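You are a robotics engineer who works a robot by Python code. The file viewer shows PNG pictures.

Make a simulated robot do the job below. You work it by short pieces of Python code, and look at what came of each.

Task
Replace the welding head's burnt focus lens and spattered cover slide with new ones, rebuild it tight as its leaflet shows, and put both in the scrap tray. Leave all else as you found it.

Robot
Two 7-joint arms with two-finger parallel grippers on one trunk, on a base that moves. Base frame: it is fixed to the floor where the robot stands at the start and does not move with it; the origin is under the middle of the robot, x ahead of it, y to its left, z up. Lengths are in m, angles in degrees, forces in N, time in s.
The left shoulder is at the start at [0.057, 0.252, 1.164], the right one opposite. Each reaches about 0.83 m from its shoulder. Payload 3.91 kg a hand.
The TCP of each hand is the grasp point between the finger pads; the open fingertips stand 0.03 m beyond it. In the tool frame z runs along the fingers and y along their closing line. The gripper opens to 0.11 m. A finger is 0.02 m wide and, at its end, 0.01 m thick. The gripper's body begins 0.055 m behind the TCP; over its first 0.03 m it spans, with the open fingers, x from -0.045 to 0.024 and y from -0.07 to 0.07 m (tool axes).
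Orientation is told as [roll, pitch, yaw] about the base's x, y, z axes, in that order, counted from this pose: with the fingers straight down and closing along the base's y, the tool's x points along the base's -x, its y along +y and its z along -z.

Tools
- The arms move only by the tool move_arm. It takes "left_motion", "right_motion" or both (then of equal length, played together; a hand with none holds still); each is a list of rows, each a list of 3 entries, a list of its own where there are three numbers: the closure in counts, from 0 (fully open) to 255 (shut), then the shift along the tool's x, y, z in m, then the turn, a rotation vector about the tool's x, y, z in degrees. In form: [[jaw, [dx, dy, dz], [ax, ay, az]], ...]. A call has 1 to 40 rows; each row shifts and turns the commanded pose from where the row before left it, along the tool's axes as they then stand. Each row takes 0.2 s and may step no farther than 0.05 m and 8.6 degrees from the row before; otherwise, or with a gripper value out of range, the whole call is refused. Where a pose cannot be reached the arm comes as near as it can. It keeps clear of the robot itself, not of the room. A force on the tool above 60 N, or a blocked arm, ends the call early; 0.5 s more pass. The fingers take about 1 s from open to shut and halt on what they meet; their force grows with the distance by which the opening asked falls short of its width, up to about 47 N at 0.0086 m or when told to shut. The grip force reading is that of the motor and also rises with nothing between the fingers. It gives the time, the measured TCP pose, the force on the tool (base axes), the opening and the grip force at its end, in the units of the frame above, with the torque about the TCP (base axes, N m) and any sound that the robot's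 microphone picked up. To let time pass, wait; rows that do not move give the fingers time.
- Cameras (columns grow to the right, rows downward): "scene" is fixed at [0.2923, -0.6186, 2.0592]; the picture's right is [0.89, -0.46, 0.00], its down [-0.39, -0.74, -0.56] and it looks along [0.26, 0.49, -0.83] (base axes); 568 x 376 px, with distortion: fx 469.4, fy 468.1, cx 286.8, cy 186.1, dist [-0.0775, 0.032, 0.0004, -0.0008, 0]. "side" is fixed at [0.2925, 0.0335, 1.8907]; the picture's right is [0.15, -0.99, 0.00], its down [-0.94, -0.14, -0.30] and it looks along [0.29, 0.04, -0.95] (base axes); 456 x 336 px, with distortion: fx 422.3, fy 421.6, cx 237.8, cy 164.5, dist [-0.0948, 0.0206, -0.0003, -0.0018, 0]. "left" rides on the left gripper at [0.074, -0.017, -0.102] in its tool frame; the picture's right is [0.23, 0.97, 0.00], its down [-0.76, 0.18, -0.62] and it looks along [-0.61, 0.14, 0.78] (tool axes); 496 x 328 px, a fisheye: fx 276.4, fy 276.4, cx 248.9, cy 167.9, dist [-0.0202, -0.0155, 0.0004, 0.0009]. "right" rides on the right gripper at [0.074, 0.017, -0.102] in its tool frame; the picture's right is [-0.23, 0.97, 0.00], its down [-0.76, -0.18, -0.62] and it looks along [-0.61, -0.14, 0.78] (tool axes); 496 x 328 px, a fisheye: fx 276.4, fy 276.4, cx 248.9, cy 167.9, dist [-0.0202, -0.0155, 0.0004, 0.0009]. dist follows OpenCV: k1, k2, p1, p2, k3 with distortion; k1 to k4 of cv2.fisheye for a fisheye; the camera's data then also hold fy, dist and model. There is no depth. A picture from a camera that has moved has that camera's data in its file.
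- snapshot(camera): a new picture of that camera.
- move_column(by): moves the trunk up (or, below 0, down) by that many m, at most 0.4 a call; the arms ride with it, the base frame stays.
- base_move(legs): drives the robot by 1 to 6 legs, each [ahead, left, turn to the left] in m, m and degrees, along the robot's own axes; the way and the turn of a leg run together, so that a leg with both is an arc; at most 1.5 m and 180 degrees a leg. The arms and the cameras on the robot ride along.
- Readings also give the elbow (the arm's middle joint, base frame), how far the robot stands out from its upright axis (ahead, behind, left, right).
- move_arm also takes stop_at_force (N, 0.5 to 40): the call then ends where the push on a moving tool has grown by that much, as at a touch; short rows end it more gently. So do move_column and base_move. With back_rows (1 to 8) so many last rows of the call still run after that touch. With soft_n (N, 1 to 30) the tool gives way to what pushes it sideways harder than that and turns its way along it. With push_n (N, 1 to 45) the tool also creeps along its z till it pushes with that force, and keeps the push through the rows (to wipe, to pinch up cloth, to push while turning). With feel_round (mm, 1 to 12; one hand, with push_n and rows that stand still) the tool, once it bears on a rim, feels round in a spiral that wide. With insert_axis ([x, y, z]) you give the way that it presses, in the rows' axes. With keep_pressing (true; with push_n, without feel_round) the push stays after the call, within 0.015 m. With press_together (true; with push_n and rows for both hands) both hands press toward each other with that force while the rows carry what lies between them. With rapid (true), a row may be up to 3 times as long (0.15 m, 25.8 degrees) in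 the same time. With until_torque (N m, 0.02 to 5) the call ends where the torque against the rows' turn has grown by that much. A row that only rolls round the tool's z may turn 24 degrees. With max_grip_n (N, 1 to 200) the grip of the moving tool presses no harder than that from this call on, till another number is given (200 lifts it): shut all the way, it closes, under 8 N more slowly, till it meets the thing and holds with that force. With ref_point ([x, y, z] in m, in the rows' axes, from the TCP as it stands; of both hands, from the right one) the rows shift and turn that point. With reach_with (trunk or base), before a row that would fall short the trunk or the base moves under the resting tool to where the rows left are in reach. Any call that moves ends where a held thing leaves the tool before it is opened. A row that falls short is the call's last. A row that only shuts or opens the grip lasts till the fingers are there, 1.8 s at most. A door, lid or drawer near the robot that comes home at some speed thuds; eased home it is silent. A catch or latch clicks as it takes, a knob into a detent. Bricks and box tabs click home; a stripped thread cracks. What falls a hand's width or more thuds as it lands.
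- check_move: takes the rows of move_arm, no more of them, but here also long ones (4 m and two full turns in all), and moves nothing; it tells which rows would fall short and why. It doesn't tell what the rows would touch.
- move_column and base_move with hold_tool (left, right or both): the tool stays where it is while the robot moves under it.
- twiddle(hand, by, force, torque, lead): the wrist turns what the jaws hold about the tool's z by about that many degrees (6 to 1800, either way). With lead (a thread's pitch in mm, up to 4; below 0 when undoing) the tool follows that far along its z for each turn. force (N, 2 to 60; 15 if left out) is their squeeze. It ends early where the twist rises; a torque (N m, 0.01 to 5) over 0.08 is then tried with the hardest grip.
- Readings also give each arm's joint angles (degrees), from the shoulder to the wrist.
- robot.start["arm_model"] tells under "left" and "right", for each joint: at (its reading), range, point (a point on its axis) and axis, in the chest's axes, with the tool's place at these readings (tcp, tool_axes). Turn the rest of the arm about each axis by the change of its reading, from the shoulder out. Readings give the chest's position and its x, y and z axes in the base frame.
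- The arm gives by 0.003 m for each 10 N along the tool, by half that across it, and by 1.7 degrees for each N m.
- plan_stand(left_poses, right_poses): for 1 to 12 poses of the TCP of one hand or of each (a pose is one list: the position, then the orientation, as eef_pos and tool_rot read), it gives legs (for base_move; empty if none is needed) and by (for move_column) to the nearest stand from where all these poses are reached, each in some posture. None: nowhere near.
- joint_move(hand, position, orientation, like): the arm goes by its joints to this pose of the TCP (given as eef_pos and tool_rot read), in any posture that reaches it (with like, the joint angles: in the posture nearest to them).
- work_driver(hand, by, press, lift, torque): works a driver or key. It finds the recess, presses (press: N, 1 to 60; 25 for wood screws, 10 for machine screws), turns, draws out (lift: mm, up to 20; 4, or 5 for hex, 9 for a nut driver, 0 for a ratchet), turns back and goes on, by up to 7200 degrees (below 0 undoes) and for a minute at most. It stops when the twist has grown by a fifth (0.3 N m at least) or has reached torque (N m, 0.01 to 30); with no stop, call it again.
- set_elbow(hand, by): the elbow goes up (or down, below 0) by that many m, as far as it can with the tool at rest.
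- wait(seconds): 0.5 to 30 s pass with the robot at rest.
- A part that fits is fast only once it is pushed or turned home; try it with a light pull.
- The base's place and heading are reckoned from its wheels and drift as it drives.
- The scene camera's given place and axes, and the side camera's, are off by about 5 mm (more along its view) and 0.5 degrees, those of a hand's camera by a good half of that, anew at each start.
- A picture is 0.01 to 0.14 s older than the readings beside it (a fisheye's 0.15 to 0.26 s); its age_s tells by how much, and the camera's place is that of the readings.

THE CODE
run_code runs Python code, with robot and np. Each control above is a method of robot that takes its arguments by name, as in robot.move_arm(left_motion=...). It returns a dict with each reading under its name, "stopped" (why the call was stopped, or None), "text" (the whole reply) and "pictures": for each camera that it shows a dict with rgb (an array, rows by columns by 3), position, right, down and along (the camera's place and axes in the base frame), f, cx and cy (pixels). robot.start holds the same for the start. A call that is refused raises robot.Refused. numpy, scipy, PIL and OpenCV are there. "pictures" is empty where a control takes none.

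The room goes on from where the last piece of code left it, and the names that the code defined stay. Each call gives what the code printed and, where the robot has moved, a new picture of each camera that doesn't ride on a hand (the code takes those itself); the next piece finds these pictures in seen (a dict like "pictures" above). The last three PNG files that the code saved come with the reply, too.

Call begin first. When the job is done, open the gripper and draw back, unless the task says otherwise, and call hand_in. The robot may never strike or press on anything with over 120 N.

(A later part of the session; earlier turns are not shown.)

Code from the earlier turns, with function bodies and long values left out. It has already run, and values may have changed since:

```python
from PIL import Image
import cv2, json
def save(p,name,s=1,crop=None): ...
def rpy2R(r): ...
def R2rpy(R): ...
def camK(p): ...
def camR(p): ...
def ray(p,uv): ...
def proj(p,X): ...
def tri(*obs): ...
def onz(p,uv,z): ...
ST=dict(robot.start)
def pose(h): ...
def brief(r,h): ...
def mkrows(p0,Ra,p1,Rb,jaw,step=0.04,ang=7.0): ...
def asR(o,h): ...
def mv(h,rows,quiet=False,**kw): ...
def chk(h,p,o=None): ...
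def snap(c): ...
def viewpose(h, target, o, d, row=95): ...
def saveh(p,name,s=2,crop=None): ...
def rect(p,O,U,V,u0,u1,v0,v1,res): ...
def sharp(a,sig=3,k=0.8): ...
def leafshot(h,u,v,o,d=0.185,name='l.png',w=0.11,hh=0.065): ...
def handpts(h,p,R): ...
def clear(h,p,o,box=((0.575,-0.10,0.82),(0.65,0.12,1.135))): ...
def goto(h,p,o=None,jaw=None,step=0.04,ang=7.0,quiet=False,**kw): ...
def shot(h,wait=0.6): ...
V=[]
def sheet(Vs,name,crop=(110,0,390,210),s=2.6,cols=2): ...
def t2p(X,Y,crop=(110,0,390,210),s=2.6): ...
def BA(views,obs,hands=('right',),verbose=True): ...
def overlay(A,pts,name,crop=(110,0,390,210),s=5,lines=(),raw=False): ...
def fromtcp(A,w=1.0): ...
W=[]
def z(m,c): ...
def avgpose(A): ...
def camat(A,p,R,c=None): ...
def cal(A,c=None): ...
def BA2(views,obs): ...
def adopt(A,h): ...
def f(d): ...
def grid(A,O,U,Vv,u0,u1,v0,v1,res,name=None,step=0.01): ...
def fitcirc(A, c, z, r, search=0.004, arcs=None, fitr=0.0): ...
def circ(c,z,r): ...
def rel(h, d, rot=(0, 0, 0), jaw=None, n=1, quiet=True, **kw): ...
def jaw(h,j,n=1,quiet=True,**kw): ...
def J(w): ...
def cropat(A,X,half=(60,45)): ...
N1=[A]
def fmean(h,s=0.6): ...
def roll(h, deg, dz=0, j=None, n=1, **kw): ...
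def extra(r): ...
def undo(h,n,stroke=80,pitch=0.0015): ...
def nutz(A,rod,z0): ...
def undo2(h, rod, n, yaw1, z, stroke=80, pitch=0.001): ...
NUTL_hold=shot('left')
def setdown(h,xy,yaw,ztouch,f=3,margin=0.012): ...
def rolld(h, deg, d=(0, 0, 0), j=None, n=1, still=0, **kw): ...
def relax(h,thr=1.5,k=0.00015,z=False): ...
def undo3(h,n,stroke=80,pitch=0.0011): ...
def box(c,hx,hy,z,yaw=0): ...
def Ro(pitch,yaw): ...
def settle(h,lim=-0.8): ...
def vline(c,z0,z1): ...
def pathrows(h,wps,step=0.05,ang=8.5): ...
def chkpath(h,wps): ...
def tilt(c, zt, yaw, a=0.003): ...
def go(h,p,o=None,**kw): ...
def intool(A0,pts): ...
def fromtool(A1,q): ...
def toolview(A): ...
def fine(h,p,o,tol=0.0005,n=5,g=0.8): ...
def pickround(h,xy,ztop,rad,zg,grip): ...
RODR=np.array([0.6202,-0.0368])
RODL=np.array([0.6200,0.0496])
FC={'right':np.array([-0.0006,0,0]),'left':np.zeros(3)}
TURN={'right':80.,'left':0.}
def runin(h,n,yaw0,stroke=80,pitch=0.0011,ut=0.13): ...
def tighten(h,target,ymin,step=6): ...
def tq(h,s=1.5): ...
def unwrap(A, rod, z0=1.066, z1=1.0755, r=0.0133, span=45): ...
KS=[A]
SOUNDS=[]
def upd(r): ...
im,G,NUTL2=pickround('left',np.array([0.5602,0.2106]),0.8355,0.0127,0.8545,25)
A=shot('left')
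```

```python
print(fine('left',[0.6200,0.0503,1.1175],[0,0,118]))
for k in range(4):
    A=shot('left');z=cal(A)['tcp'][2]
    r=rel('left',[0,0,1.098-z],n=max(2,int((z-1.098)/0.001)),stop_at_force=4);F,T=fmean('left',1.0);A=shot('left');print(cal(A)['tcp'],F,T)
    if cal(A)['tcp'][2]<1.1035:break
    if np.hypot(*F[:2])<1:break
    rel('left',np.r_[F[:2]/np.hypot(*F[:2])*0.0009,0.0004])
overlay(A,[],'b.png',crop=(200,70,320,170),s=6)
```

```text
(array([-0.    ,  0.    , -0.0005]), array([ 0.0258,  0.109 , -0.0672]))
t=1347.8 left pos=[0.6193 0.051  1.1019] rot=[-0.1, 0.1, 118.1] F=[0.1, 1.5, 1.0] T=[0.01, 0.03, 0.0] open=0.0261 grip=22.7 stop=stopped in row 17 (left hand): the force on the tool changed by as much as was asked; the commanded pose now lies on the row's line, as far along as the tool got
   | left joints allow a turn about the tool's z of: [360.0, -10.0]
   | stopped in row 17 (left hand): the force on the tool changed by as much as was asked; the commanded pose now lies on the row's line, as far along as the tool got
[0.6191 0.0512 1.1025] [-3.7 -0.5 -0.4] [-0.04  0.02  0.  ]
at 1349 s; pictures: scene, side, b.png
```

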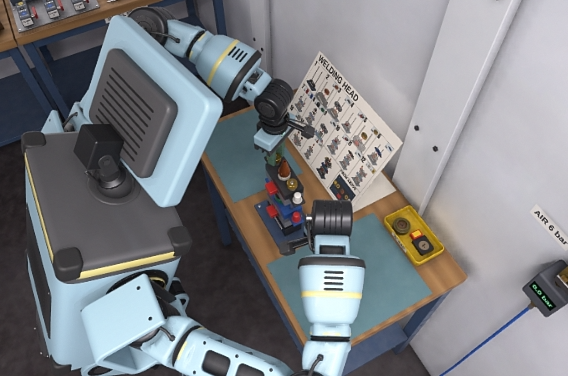

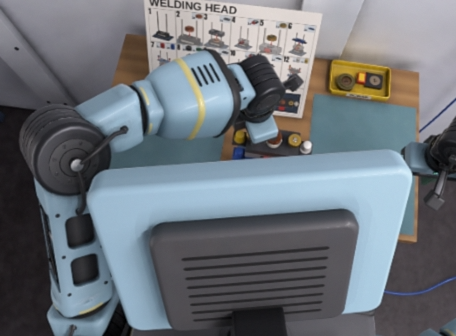

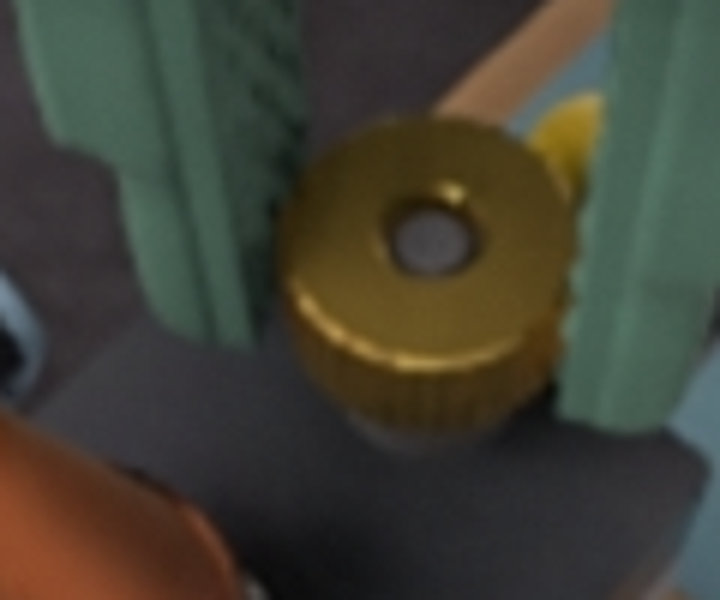

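```python
print(relax('left'));roll('left',0,dz=-0.0008)
r=rolld('left',-78,[0,0,-0.0003],n=8,until_torque=0.15);print(ST['left_eef_pos'],ST['left_tool_rot'],relax('left'),extra(r));TURN['left']=78.
roll('left',0,dz=0.0025);F,T=fmean('left');print('pull',F,ST['left_eef_pos']);roll('left',0,dz=-0.002)
if F[2]<-3:
    for blk,z in enumerate((1.1003,1.099,1.0978)):
        jaw('left',J(0.034));rel('left',[0,0,z-ST['left_eef_pos'][2]])
        if runin('left',5,120):break
    A=shot('left');overlay(A,[[*RODL,1.080]],'b.png',crop=cropat(A,[*RODL,1.08],(90,65)),s=5);print(cal(A)['tcp'],nutz(A,np.array([0.62,0.0503]),1.078))
```

```text
(array([-3.4, -0.8,  0.6]), array([-0.03,  0.  ,  0.  ]), array([-0.0005, -0.0001,  0.    ]))
[0.6192, 0.051, 1.1017] [0.0, -0.1, 39.6] (array([-0.8, -2.4,  0. ]), array([-0.02,  0.02, -0.02]), array([-0.0001, -0.0004,  0.    ])) []
pull [-1.  -0.3 -5.7] [0.6193, 0.0509, 1.1017]
0 158 [0.6197, 0.0499, 1.0996] 40.2 Fa [-0.1  0.1  0.2] F0 [-0.2 -0.1 -0.1] Tz -0.01 0.026 []
1 238 [0.6218, 0.0503, 1.0998] 40.0 Fa [ 0.  -0.2  0.1] F0 [3.2 0.5 0.3] Tz -0.01 0.0259 []
2 318 [0.6199, 0.0503, 1.1003] 39.7 Fa [3.7 1.1 0.9] F0 [-2.4  1.9  3. ] Tz 0.05 0.0258 []
3 398 [0.6201, 0.0502, 1.1002] 39.7 Fa [-0.1  0.9  0.3] F0 [-3.2 -2.2  0. ] Tz 0.01 0.0261 []
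4 479 [0.6204, 0.0497, 1.1003] 40.0 Fa [-1.1 -3.2  0. ] F0 [-3.1 -1.7 -1.2] Tz -0.01 0.0255 []
0 559 [0.6192, 0.0502, 1.099] 39.9 Fa [-1.2 -1.6 -0.5] F0 [-4.4 -1.   1.3] Tz 0.04 0.0262 []
1 639 [0.6201, 0.0509, 1.1001] 39.8 Fa [ 0.7 -0.2  0.2] F0 [-2.4  1.9  0. ] Tz 0.01 0.0258 []
2 719 [0.6197, 0.0497, 1.0989] 40.2 Fa [0.4 0.5 0.3] F0 [-0.5  0.1  1.1] Tz -0.03 0.0255 []
3 799 [0.6188, 0.0486, 1.0987] 39.6 Fa [2.  2.4 0.5] F0 [-1.7 -2.1  0. ] Tz 0.02 0.0261 []
4 879 [0.6195, 0.0494, 1.0979] 39.9 Fa [ 0.3 -0.2  0.2] F0 [ 2.4 -1.6  0.1] Tz 0.0 0.026 []
0 960 [0.6199, 0.0502, 1.0997] 39.8 Fa [ 3.6  0.5 -0.4] F0 [-0.2  2.3  0.6] Tz 0.06 0.0258 []
1 1040 [0.6196, 0.0501, 1.099] 40.1 Fa [ 0.  -0.1 -0.4] F0 [-0.5  0.5  0. ] Tz -0.02 0.0261 []
2 1120 [0.6203, 0.0502, 1.0984] 40.0 Fa [-1.1  0.   0.5] F0 [-1.7 -2.8  1.1] Tz 0.05 0.0254 []
3 1200 [0.6204, 0.0501, 1.0992] 40.0 Fa [ 0.  -0.8  0. ] F0 [ 0.3 -0.6  2.2] Tz -0.01 0.0258 []
4 1280 [0.62, 0.0505, 1.1005] 40.0 Fa [ 0.5 -0.4 -0.5] F0 [0.8 1.4 0.6] Tz 0.04 0.0255 []
[0.6195 0.0504 1.101 ] (np.float64(1.077792995294149), array([-0.0001,  0.0001]))
at 1470 s; pictures: scene, side, b.png
```

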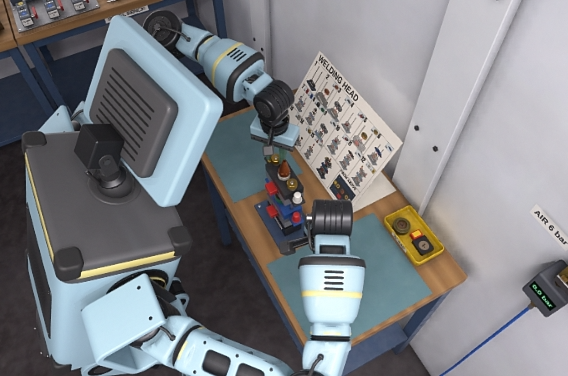

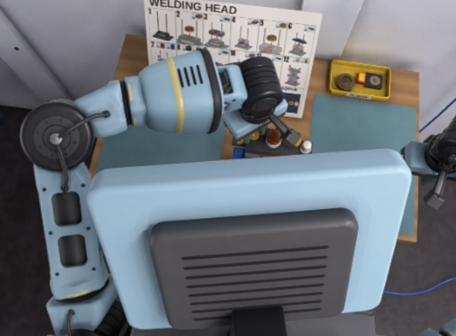

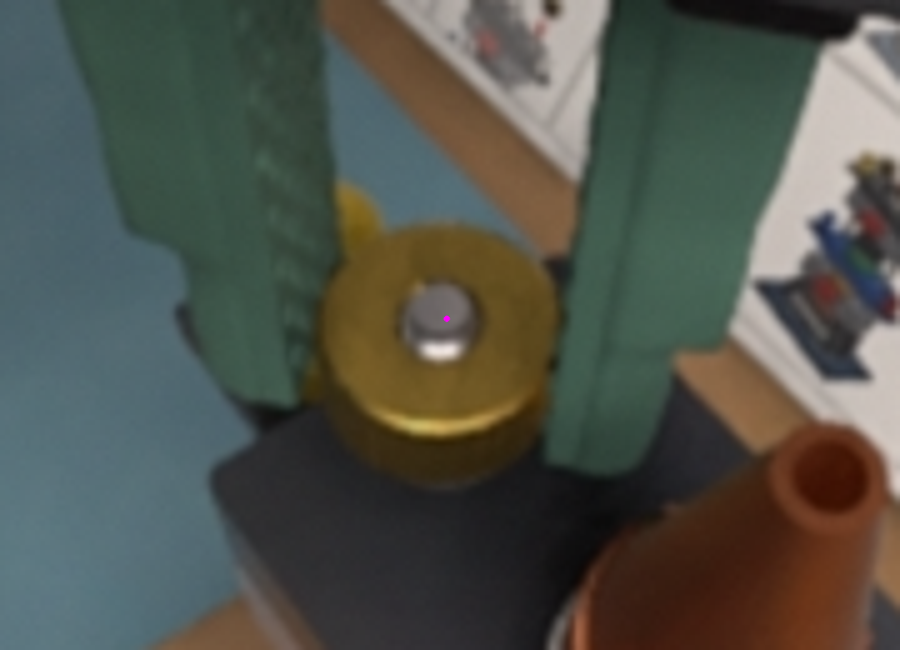

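```python
def slowin(h,rod,yaw0,yaw1,target,nstrokes):
    for s in range(nstrokes):
        jaw(h,J(0.034));go(h,[*rod,1.096],[0,0,yaw0],ang=8.5)
        jaw(h,255,max_grip_n=200);relax(h);relax(h);step=8;log=[]
        while ST[h+'_tool_rot'][2]-step>=yaw1:
            y0=ST[h+'_tool_rot'][2];r=rolld(h,-step,FC[h]*step/80,n=2);F,T,d=relax(h,thr=2.5,z=True);tz=(T[2]+fmean(h,0.6)[1][2])/2;TURN[h]+=y0-ST[h+'_tool_rot'][2]
            log.append((ST[h+'_tool_rot'][2],round(float(tz),2),ST[h+'_opening']))
            if tz>=target: print(round(TURN[h]),log);return True
            step=8 if tz<0.06 else (4 if tz<0.2 else (2 if tz<target-0.08 else 1.2))
        print(round(TURN[h]),log)
    return False
slowin('left',np.array([0.62,0.0503]),120,36,0.40,5)
```

```text
1364 [(112.4, 0.04, 0.0254), (104.1, 0.04, 0.0254), (96.2, 0.05, 0.0254), (88.3, 0.06, 0.0254), (80.2, 0.05, 0.0254), (71.9, 0.07, 0.0254), (68.0, 0.04, 0.0254), (60.2, 0.06, 0.0254), (52.2, 0.04, 0.0254), (44.2, 0.05, 0.0254), (36.0, 0.08, 0.0254)]
1448 [(112.3, 0.08, 0.0259), (108.3, 0.06, 0.0259), (100.1, 0.06, 0.0259), (96.5, 0.06, 0.0259), (88.4, 0.08, 0.0259), (84.4, 0.1, 0.0259), (80.1, 0.08, 0.0259), (76.4, 0.08, 0.0259), (72.2, 0.07, 0.0259), (68.4, 0.07, 0.0259), (64.2, 0.06, 0.0259), (60.1, 0.1, 0.0259), (56.4, 0.07, 0.0259), (52.1, 0.08, 0.0259), (48.4, 0.1, 0.0259), (44.4, 0.07, 0.0259), (40.2, 0.08, 0.0259), (36.2, 0.1, 0.0259)]
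1474 [(111.9, 0.05, 0.0252), (103.9, 0.06, 0.0252), (100.0, 0.12, 0.0252), (96.4, 0.34, 0.0252), (95.6, 0.4, 0.0252), (94.3, 0.45, 0.0251)]
at 1556 s; pictures: scene, side
```

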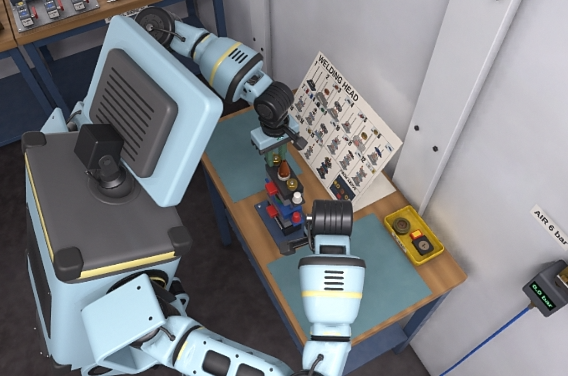

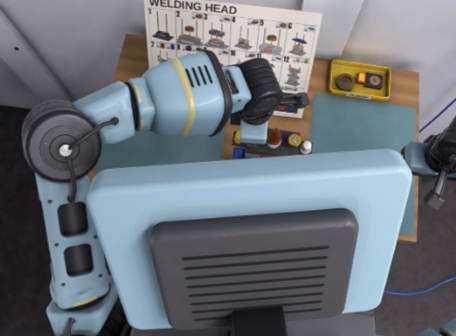

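```python
log=[]
for d in [1,1,1,1,1,1,2,2,2,2,4,4,4,4]:
    r=roll('left',d);F,T=tq('left',1.0);log.append((ST['left_tool_rot'][2],float(T[2]),ST['left_opening']))
print(log)
```

```text
[(94.4, 0.09, 0.0251), (95.3, -0.02, 0.0251), (96.2, -0.03, 0.0252), (97.3, -0.02, 0.0252), (98.4, -0.04, 0.0252), (99.4, -0.02, 0.0252), (101.3, -0.04, 0.0252), (103.1, -0.06, 0.0252), (105.5, -0.03, 0.0252), (107.4, -0.04, 0.0252), (111.5, -0.02, 0.0252), (115.6, -0.05, 0.0252), (119.4, -0.06, 0.0252), (123.4, -0.05, 0.0252)]
at 1577 s; pictures: scene, side
```

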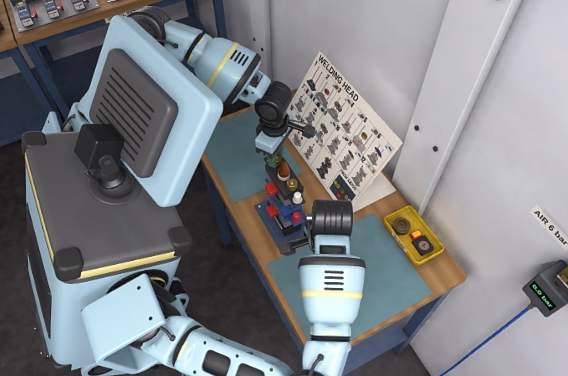

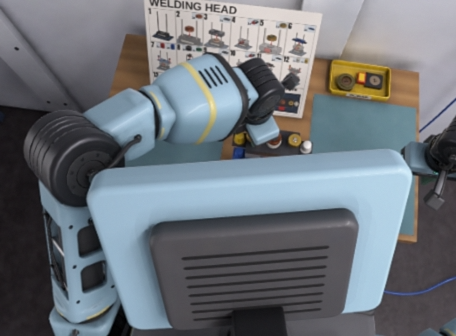

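```python
roll('left',-19,n=3);print(relax('left'))
log=[]
for i in range(24):
    r=roll('left',-2);F,T=tq('left',0.8);log.append((ST['left_tool_rot'][2],float(T[2]),ST['left_opening'],float(F[2])))
    if np.hypot(*F[:2])>4: relax('left')
    if T[2]>0.6:break
for l in log:print(l)
```

```text
(array([-0.6, -0.2, -0.6]), array([-0.01, -0.03,  0.14]), array([0., 0., 0.]))
(102.8, 0.09, 0.0252, 0.0)
(100.9, 0.07, 0.0252, -0.7)
(98.7, 0.1, 0.0252, -0.1)
(96.8, 0.09, 0.0252, 0.1)
(95.3, 0.47, 0.0252, -0.9)
(93.6, 0.5, 0.0253, -0.3)
(91.5, 0.48, 0.0253, -0.1)
(89.3, 0.46, 0.0256, 0.3)
(87.4, 0.43, 0.0257, 0.1)
(85.2, 0.4, 0.0261, -0.9)
(83.1, 0.33, 0.0261, -1.3)
(81.0, 0.2, 0.0261, 0.7)
(79.2, 0.23, 0.0261, 0.6)
(76.9, 0.19, 0.0254, 0.5)
(74.9, 0.16, 0.0253, 0.5)
(72.6, 0.06, 0.0253, 0.1)
(70.7, 0.09, 0.0252, -0.8)
(69.1, 0.17, 0.0254, -0.1)
(67.2, 0.29, 0.0254, -0.4)
(65.3, 0.4, 0.0252, 0.4)
(63.5, 0.5, 0.0255, 0.5)
(61.4, 0.48, 0.0253, 0.8)
(59.3, 0.46, 0.0257, 0.8)
(57.2, 0.4, 0.0258, 0.7)
at 1611 s; pictures: scene, side
```

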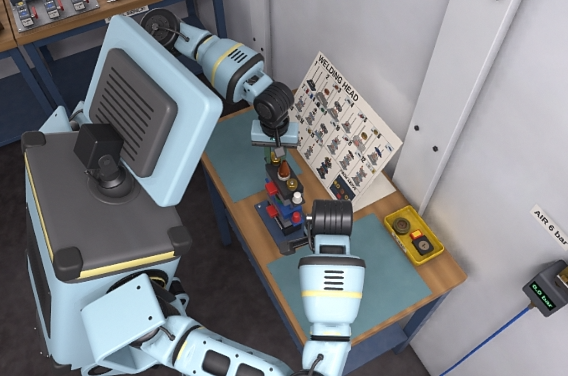

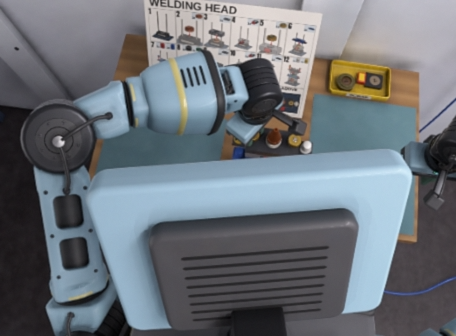

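```python
roll('left',1);jaw('left',J(0.034));roll('left',66.5-ST['left_tool_rot'][2],n=2);jaw('left',255,max_grip_n=200);print(relax('left'),ST['left_tool_rot'],ST['left_opening'])
for d in [0.7,0.7,0.7,1,1,1,1]:
    r=roll('left',d);F,T=tq('left',1.0);print(ST['left_tool_rot'][2],F,T,ST['left_opening'])
    if T[2]<-0.25:break
```

```text
(array([-0.1,  0.1,  0.4]), array([-0.03,  0.01,  0.04]), array([0., 0., 0.])) [0.1, 0.0, 66.1] 0.0253
67.1 [ 0.1 -0.3 -0.3] [ 0.    0.   -0.05] 0.0253
67.5 [-0.6  0.2  0.4] [-0.01 -0.06 -0.04] 0.0253
68.5 [-0.1 -0.6  0.1] [ 0.01  0.   -0.01] 0.0253
69.4 [-0.9 -0.8 -0.5] [ 0.01  0.   -0.01] 0.0253
70.3 [-0.5 -0.3 -1.8] [-0.05 -0.01 -0.06] 0.0253
71.4 [-1.2 -0.2 -2.9] [ 0.   -0.03 -0.06] 0.0253
72.1 [ 2.  -1.8 -2.8] [-0.04 -0.03 -0.05] 0.0253
at 1625 s; pictures: scene, side
```

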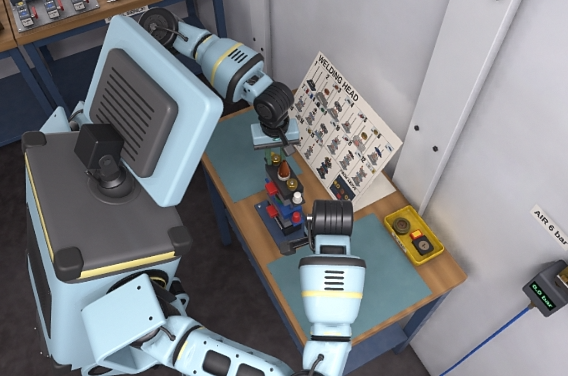

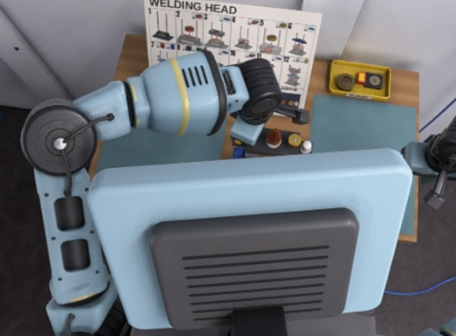

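```python
for i in range(8):
    r=roll('left',-1.5);F,T=tq('left',0.6);print(ST['left_tool_rot'][2],T[2])
    if T[2]>0.4:break
jaw('left',J(0.036),n=2);rel('left',[0,0,0.025],n=5)
def redo(A0,jw=None):
    h=A0['hand'];B=cal(A0);go(h,B['tcp'],B['R'],step=0.02,**({} if jw is None else {'jaw':jw}));fine(h,B['tcp'],B['R'],n=3);return shot(h)
N1b=[redo(N1[0],J(0.045)),redo(N1[1])]
go('left',[0.62,0.05,1.17],[0,0,45]);Wb0=redo(W[0],0)
go('left',[0.58,0.2,1.18],[0,0,0]);go('left',[0.56,0.30,1.13],[0,0,0])
go('right',[0.57,-0.15,1.19],[0,-10,0],jaw=0);go('right',[0.56,-0.03,1.18],[0,-25,10]);Vb6=redo(V[6])
sheet([N1[0],N1b[0],N1[1],N1b[1]],'a.png',crop=(195,50,315,150),s=6)
a=overlay(V[6],[],None,crop=(160,0,380,170),s=5);b=overlay(Vb6,[],None,crop=(160,0,380,170),s=5);Image.fromarray(np.vstack([a,b])).save('b.png')
```

```text
71.0 0.08
69.6 0.07
68.2 0.02
66.7 0.09
65.6 0.43
at 1657 s; pictures: scene, side, a.png, b.png
```

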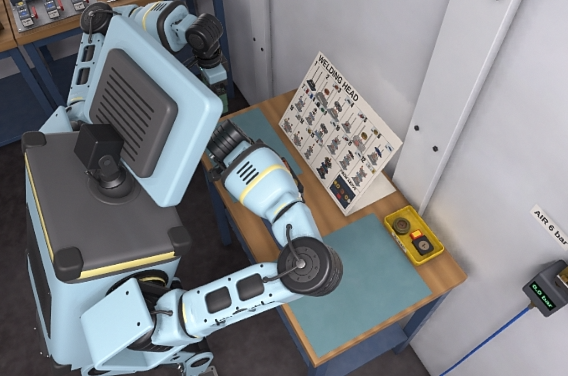

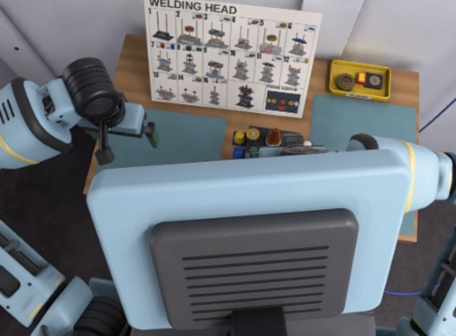

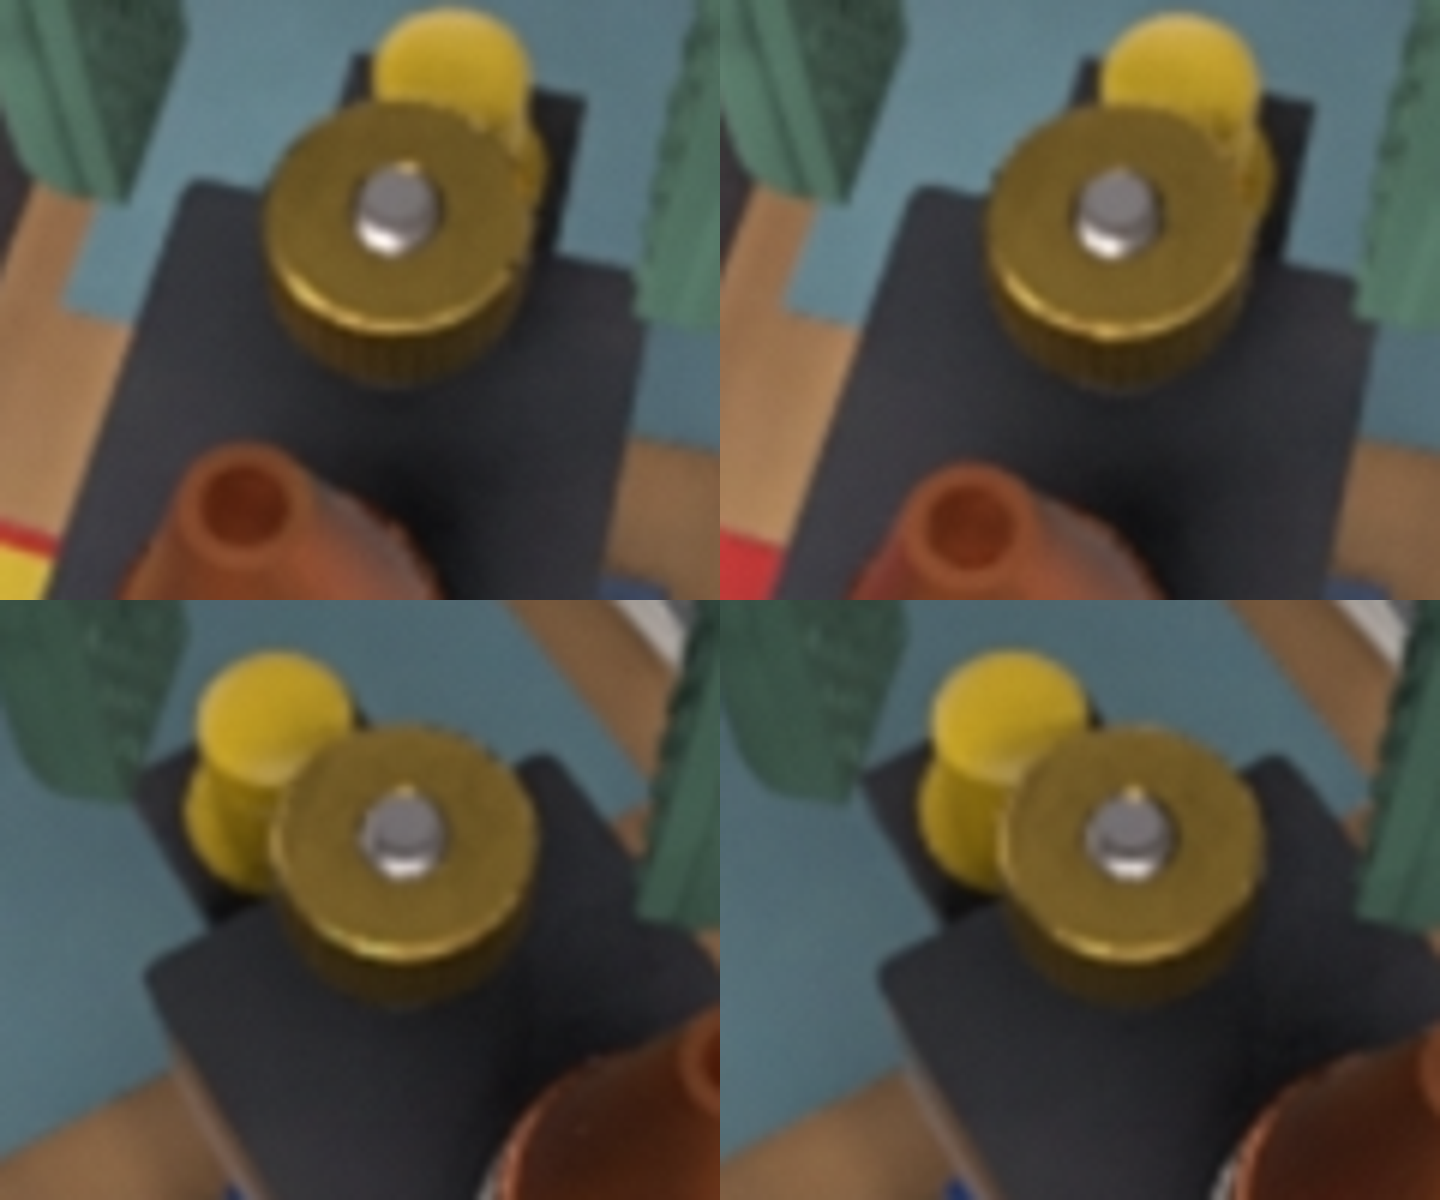

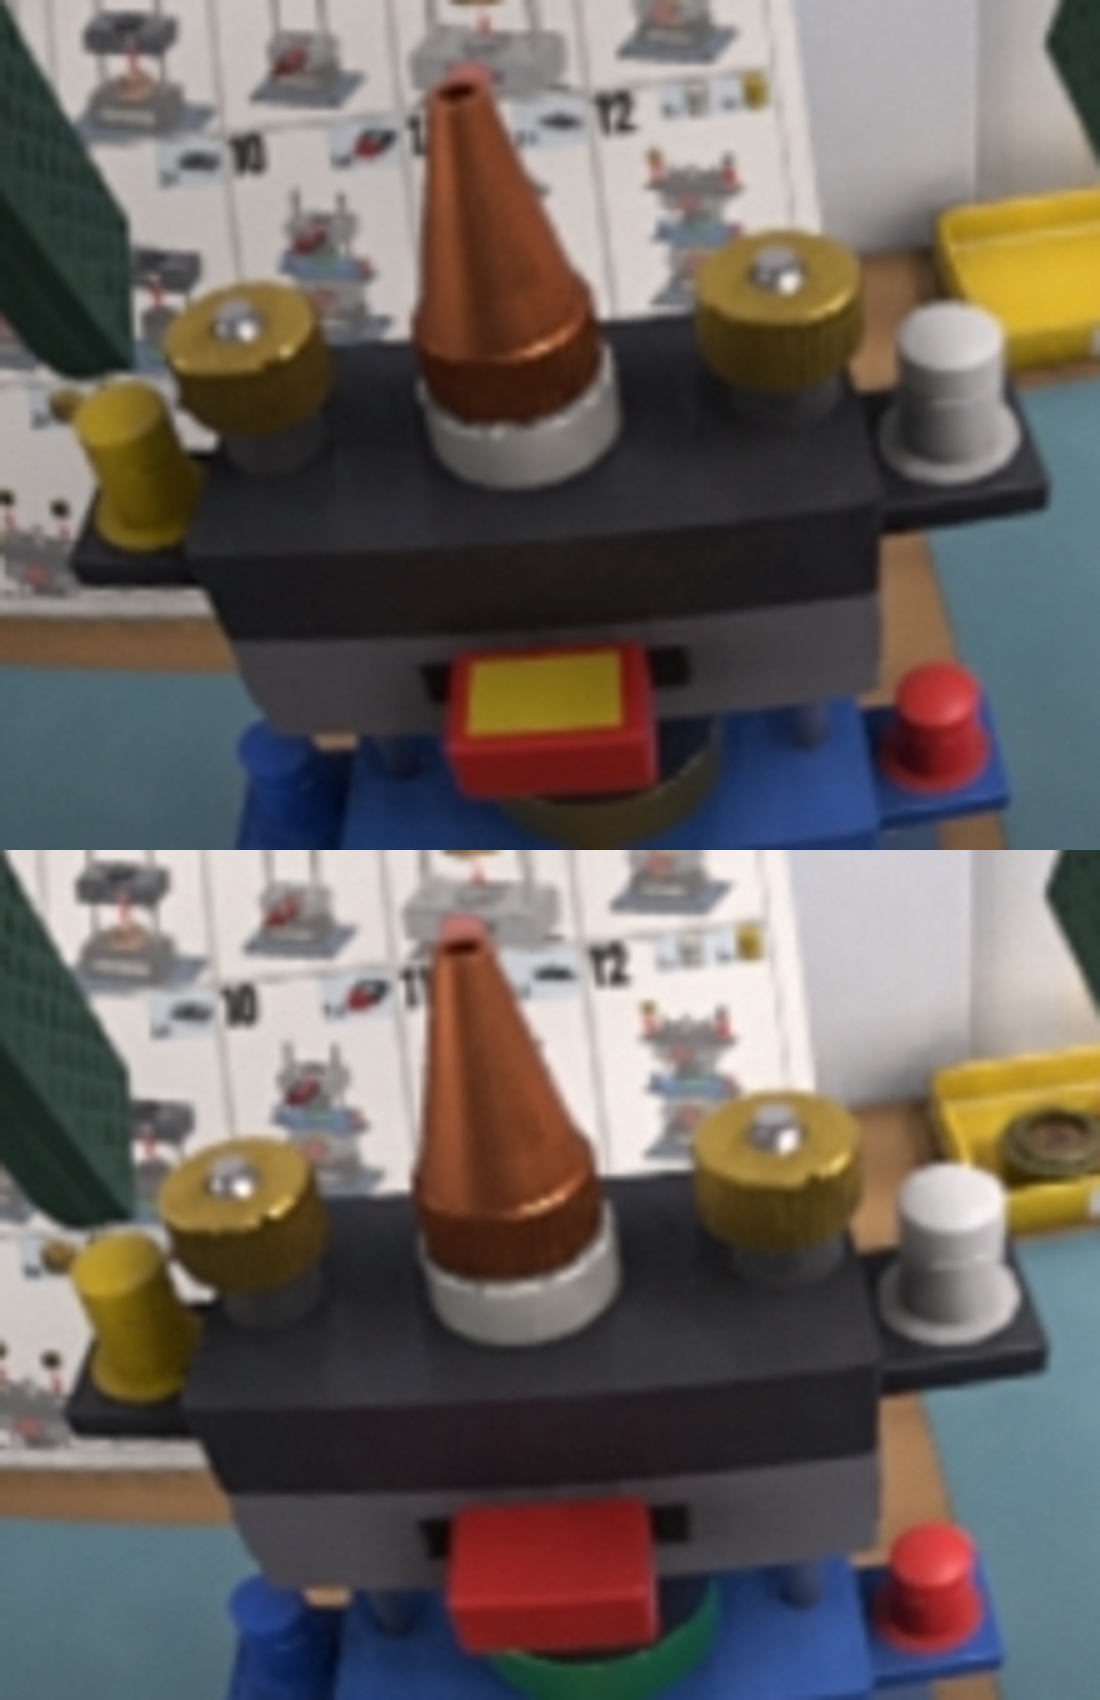

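```python
def pair(A,B,crop,s,name,rot=True):
    ims=[Image.fromarray(v['rgb']).crop(crop).resize((int((crop[2]-crop[0])*s),int((crop[3]-crop[1])*s)),Image.BICUBIC) for v in (A,B)]
    if rot: ims=[m.rotate(180) for m in ims]
    w,h=ims[0].size;o=Image.new('RGB',(2*w,h));o.paste(ims[0],(0,0));o.paste(ims[1],(w,0));o.save(name)
pair(V[6],Vb6,(0,0,496,328),1.9,'c1.png',rot=False)
pair(N1,N1b,(0,0,496,328),1.9,'c2.png',rot=False)
pair(W[0],Wb0,(0,0,496,328),1.9,'c3.png',rot=False)
for a,b in ((V[6],Vb6),(N1,N1b),(W[0],Wb0)):
    print(cal(a)['position'],cal(b)['position'],cal(a)['along'],cal(b)['along'])
print(SOUNDS)
```

```text
Traceback (most recent call last):
  File "code115", line 6, in <module>
    pair(N1,N1b,(0,0,496,328),1.9,'c2.png',rot=False)
    ~~~~^^^^^^^^^^^^^^^^^^^^^^^^^^^^^^^^^^^^^^^^^^^^^
  File "code115", line 2, in pair
    ims=[Image.fromarray(v['rgb']).crop(crop).resize((int((crop[2]-crop[0])*s),int((crop[3]-crop[1])*s)),Image.BICUBIC) for v in (A,B)]
                         ~^^^^^^^
TypeError: list indices must be integers or slices, not str
at 1657 s; pictures: c1.png
```

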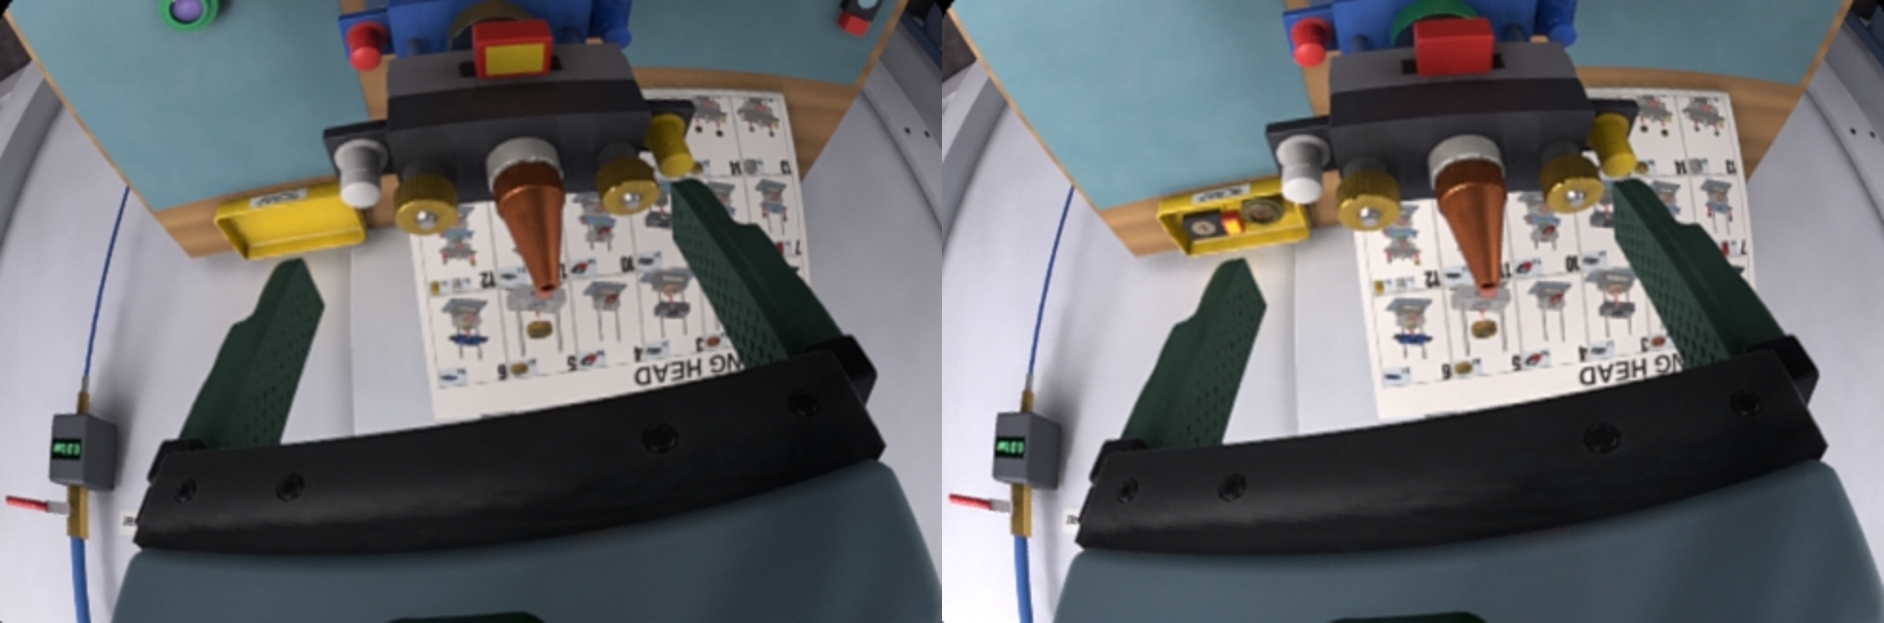

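```python
print(type(N1),len(N1),type(N1b),type(W[0]),type(Wb0))
for i,a in enumerate(N1): print(i,a['hand'],cal(a)['position'],cal(a)['along'])
b=N1b if isinstance(N1b,dict) else N1b[0]
print(cal(b)['position'],cal(b)['along'])
sc1=robot.snapshot(camera='scene')['pictures']['scene'];sd1=robot.snapshot(camera='side')['pictures']['side']
Image.fromarray(sc1['rgb']).resize((568*3,376*3),Image.BICUBIC).save('sc1.png')
Image.fromarray(sd1['rgb']).resize((456*3,336*3),Image.BICUBIC).save('sd1.png')
Image.fromarray(robot.start['pictures']['scene']['rgb']).resize((568*3,376*3),Image.BICUBIC).save('sc0.png')
```

```text
<class 'list'> 3 <class 'list'> <class 'dict'> <class 'dict'>
0 left [ 0.6367 -0.0213  1.2194] [-0.1429  0.6092 -0.7801]
1 left [ 0.5817 -0.0104  1.2224] [ 0.3257  0.527  -0.785 ]
2 left [0.6761 0.0058 1.2208] [-0.4881  0.3813 -0.7851]
[ 0.6366 -0.0211  1.219 ] [-0.1418  0.6091 -0.7803]
at 1657 s; pictures: sc1.png, sd1.png, sc0.png
```

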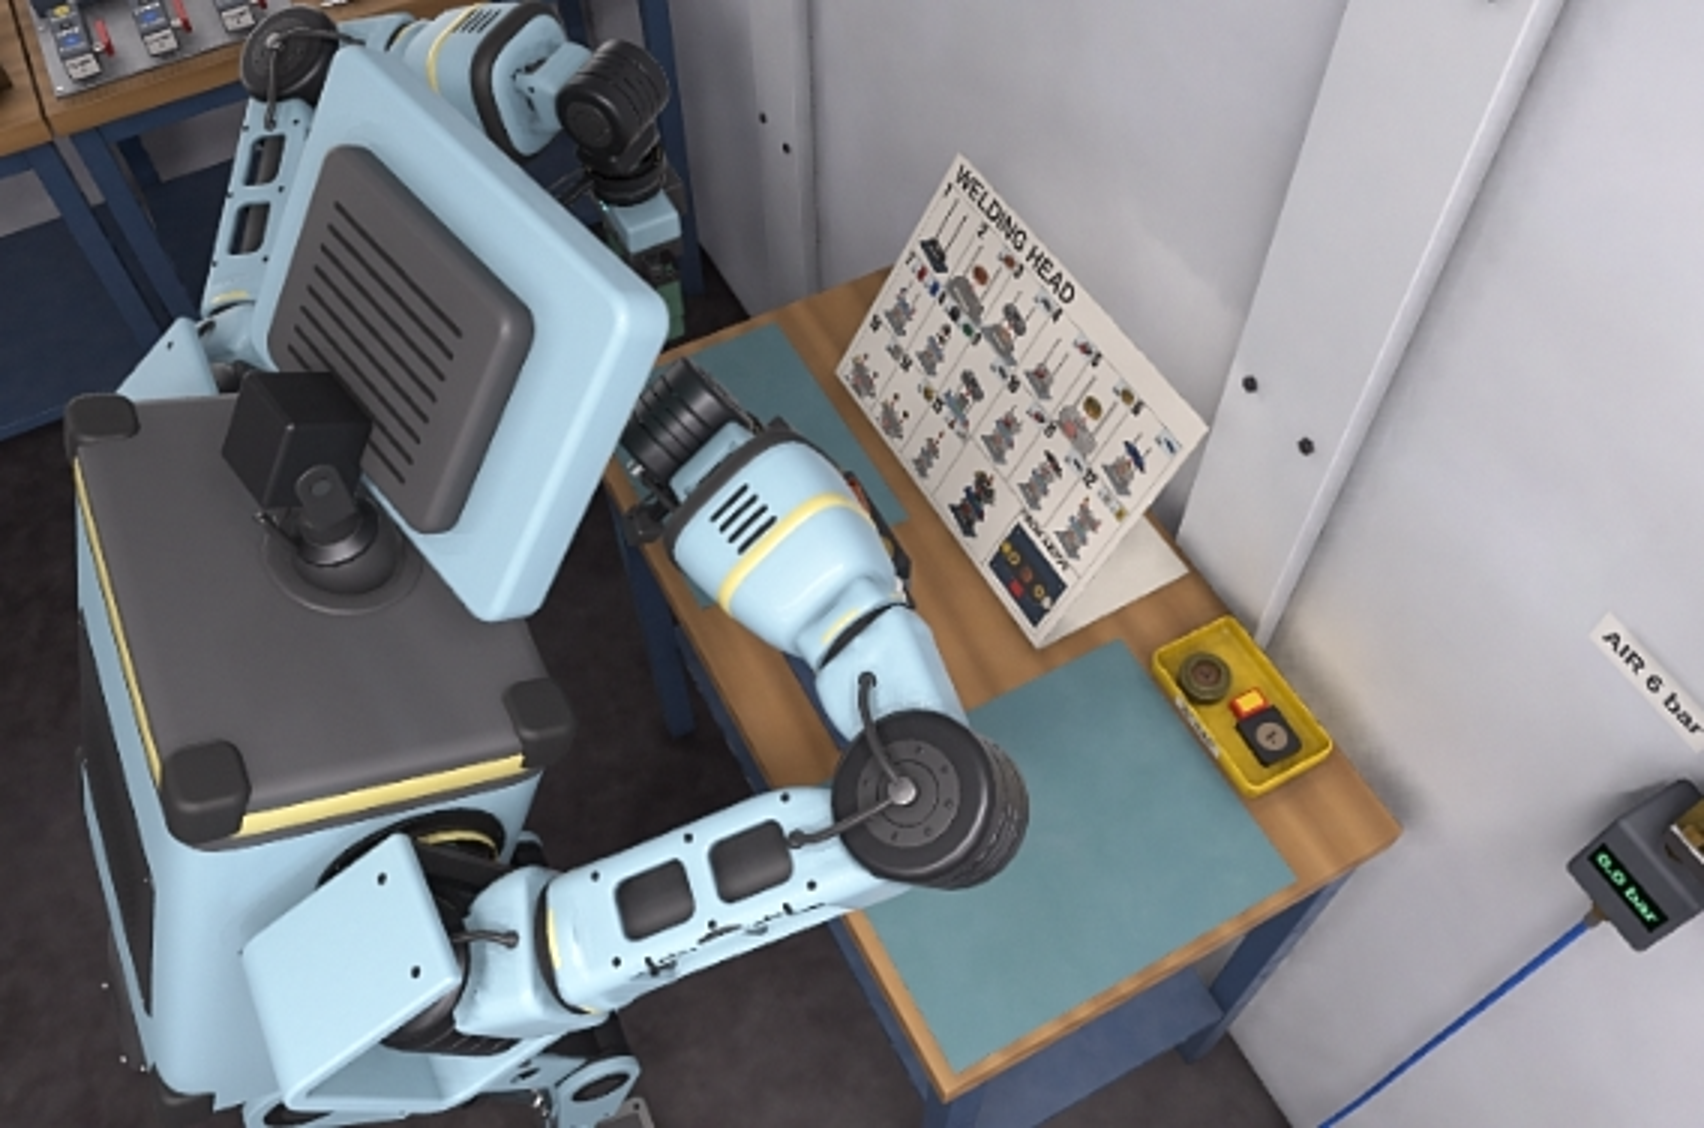

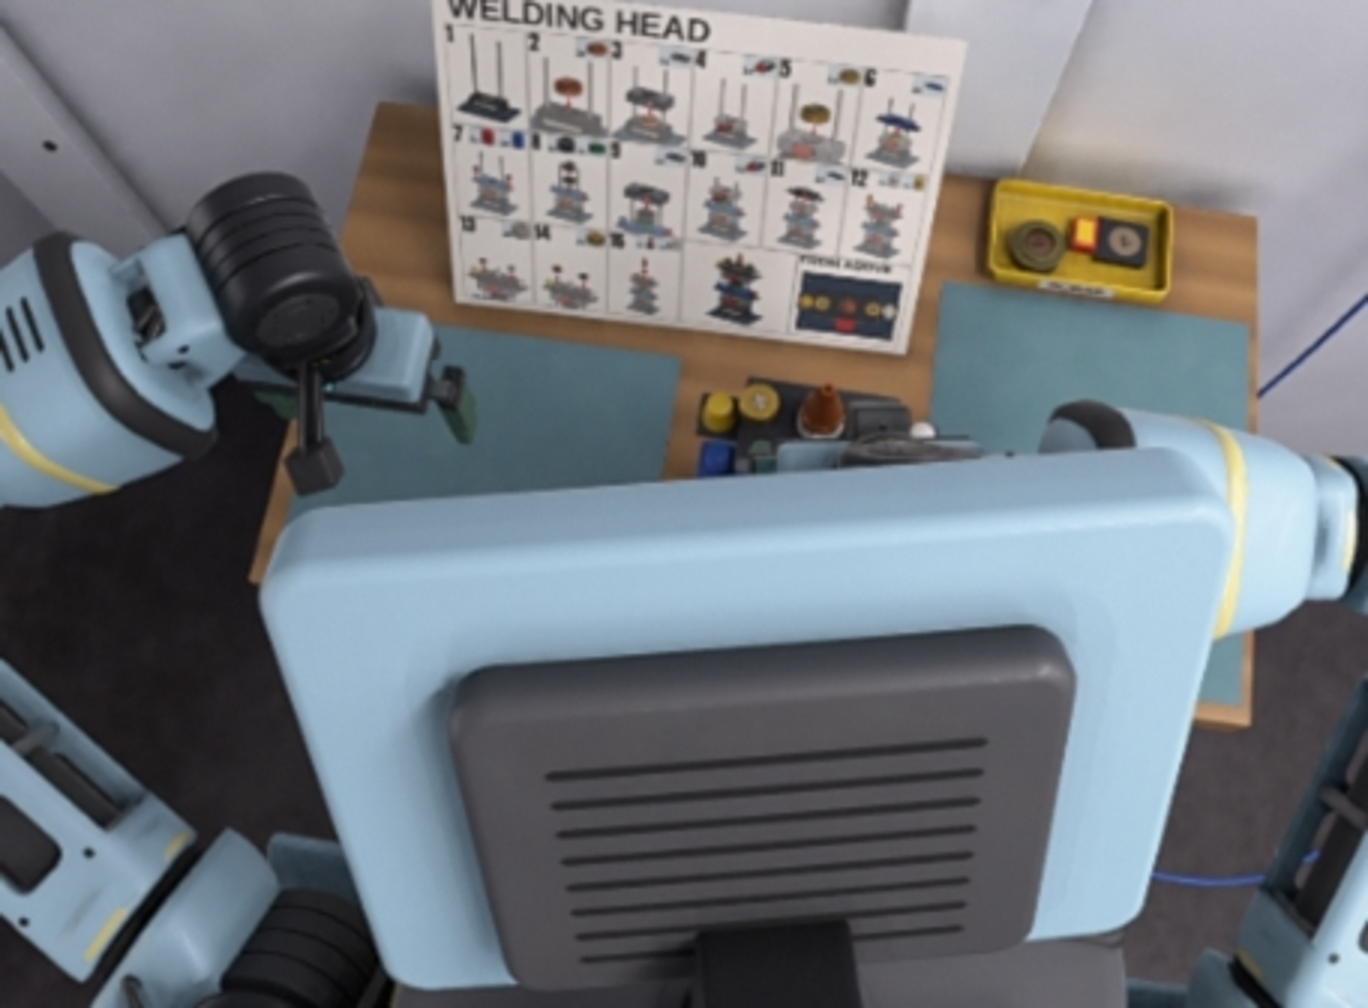

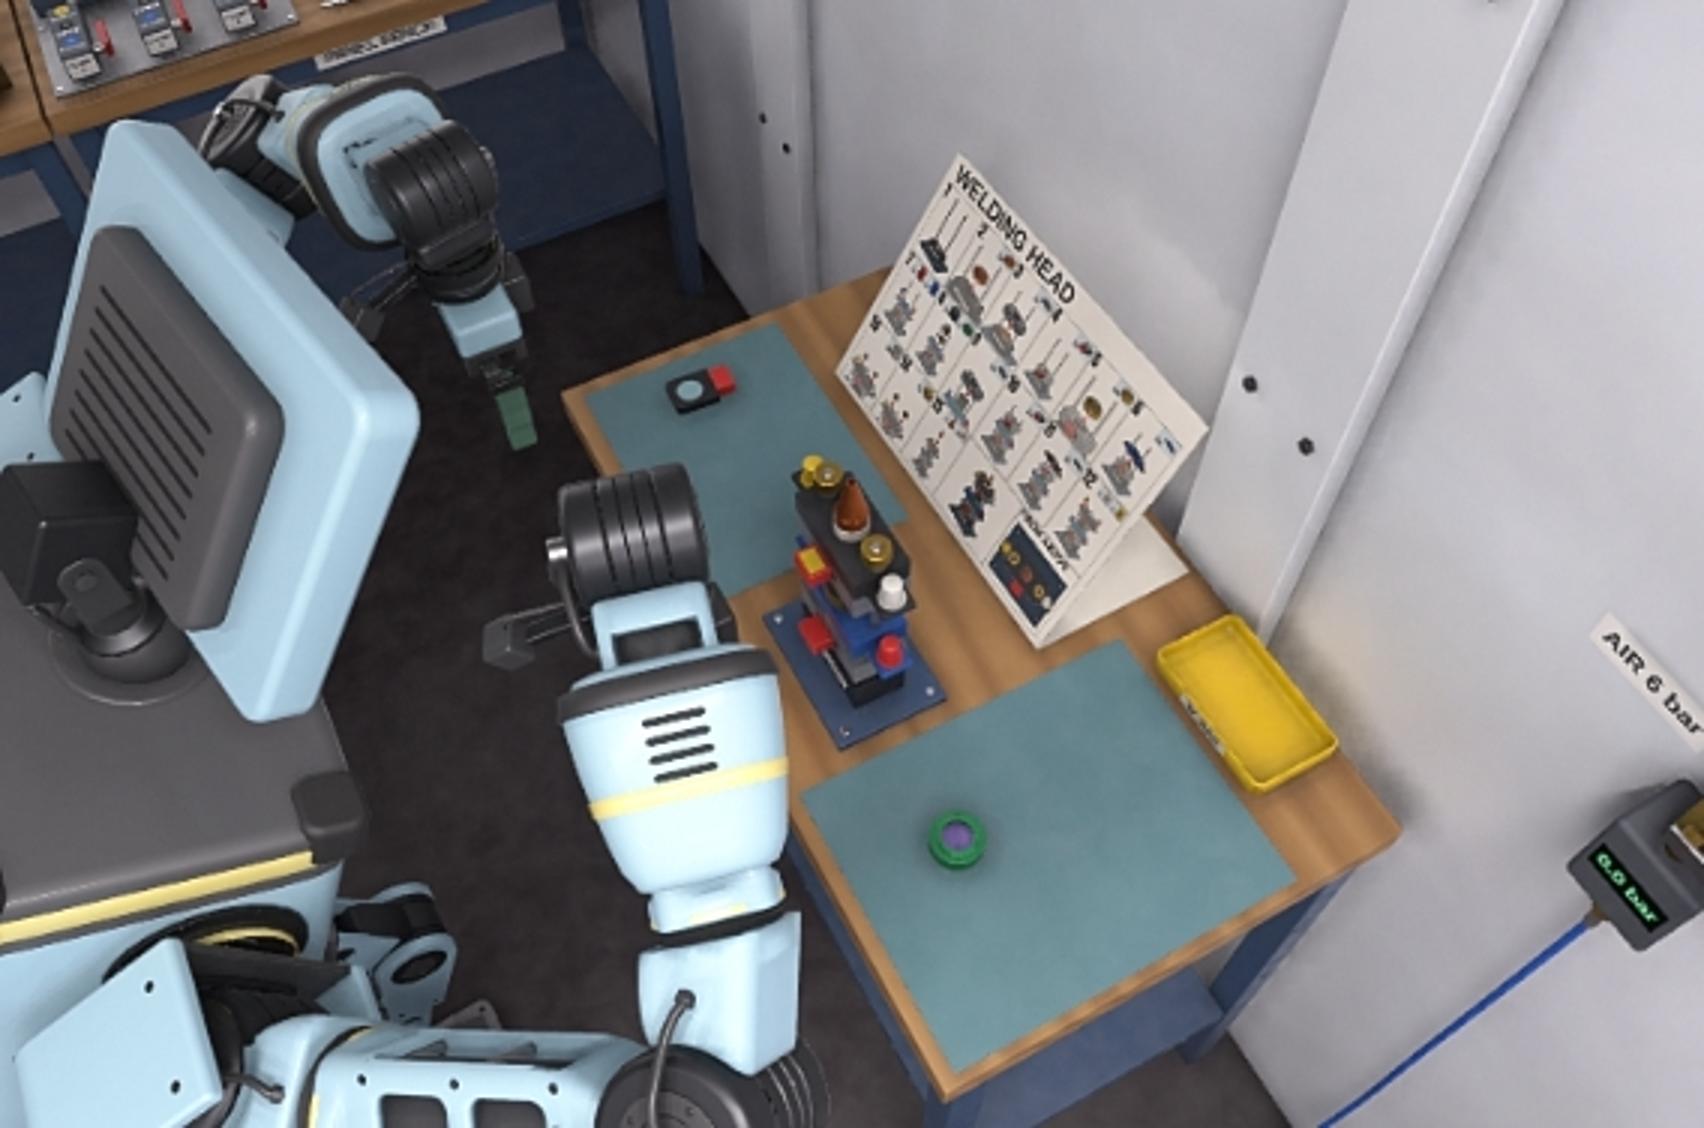

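```python
def stack(A,B,crop,s,name,rot=True):
    ims=[Image.fromarray(v['rgb']).crop(crop).resize((int((crop[2]-crop[0])*s),int((crop[3]-crop[1])*s)),Image.LANCZOS) for v in (A,B)]
    if rot: ims=[m.rotate(180) for m in ims]
    w,h=ims[0].size;o=Image.new('RGB',(w,2*h));o.paste(ims[0],(0,0));o.paste(ims[1],(0,h));o.save(name)
stack(V[6],Vb6,(160,0,380,135),6,'c1.png')
pair(N1[0],N1b[0],(0,0,496,328),1.9,'c2.png',rot=True)
pair(W[0],Wb0,(0,0,496,328),1.9,'c3.png',rot=True)
print(len(N1b))
```

```text
2
at 1657 s; pictures: c1.png, c2.png, c3.png
```

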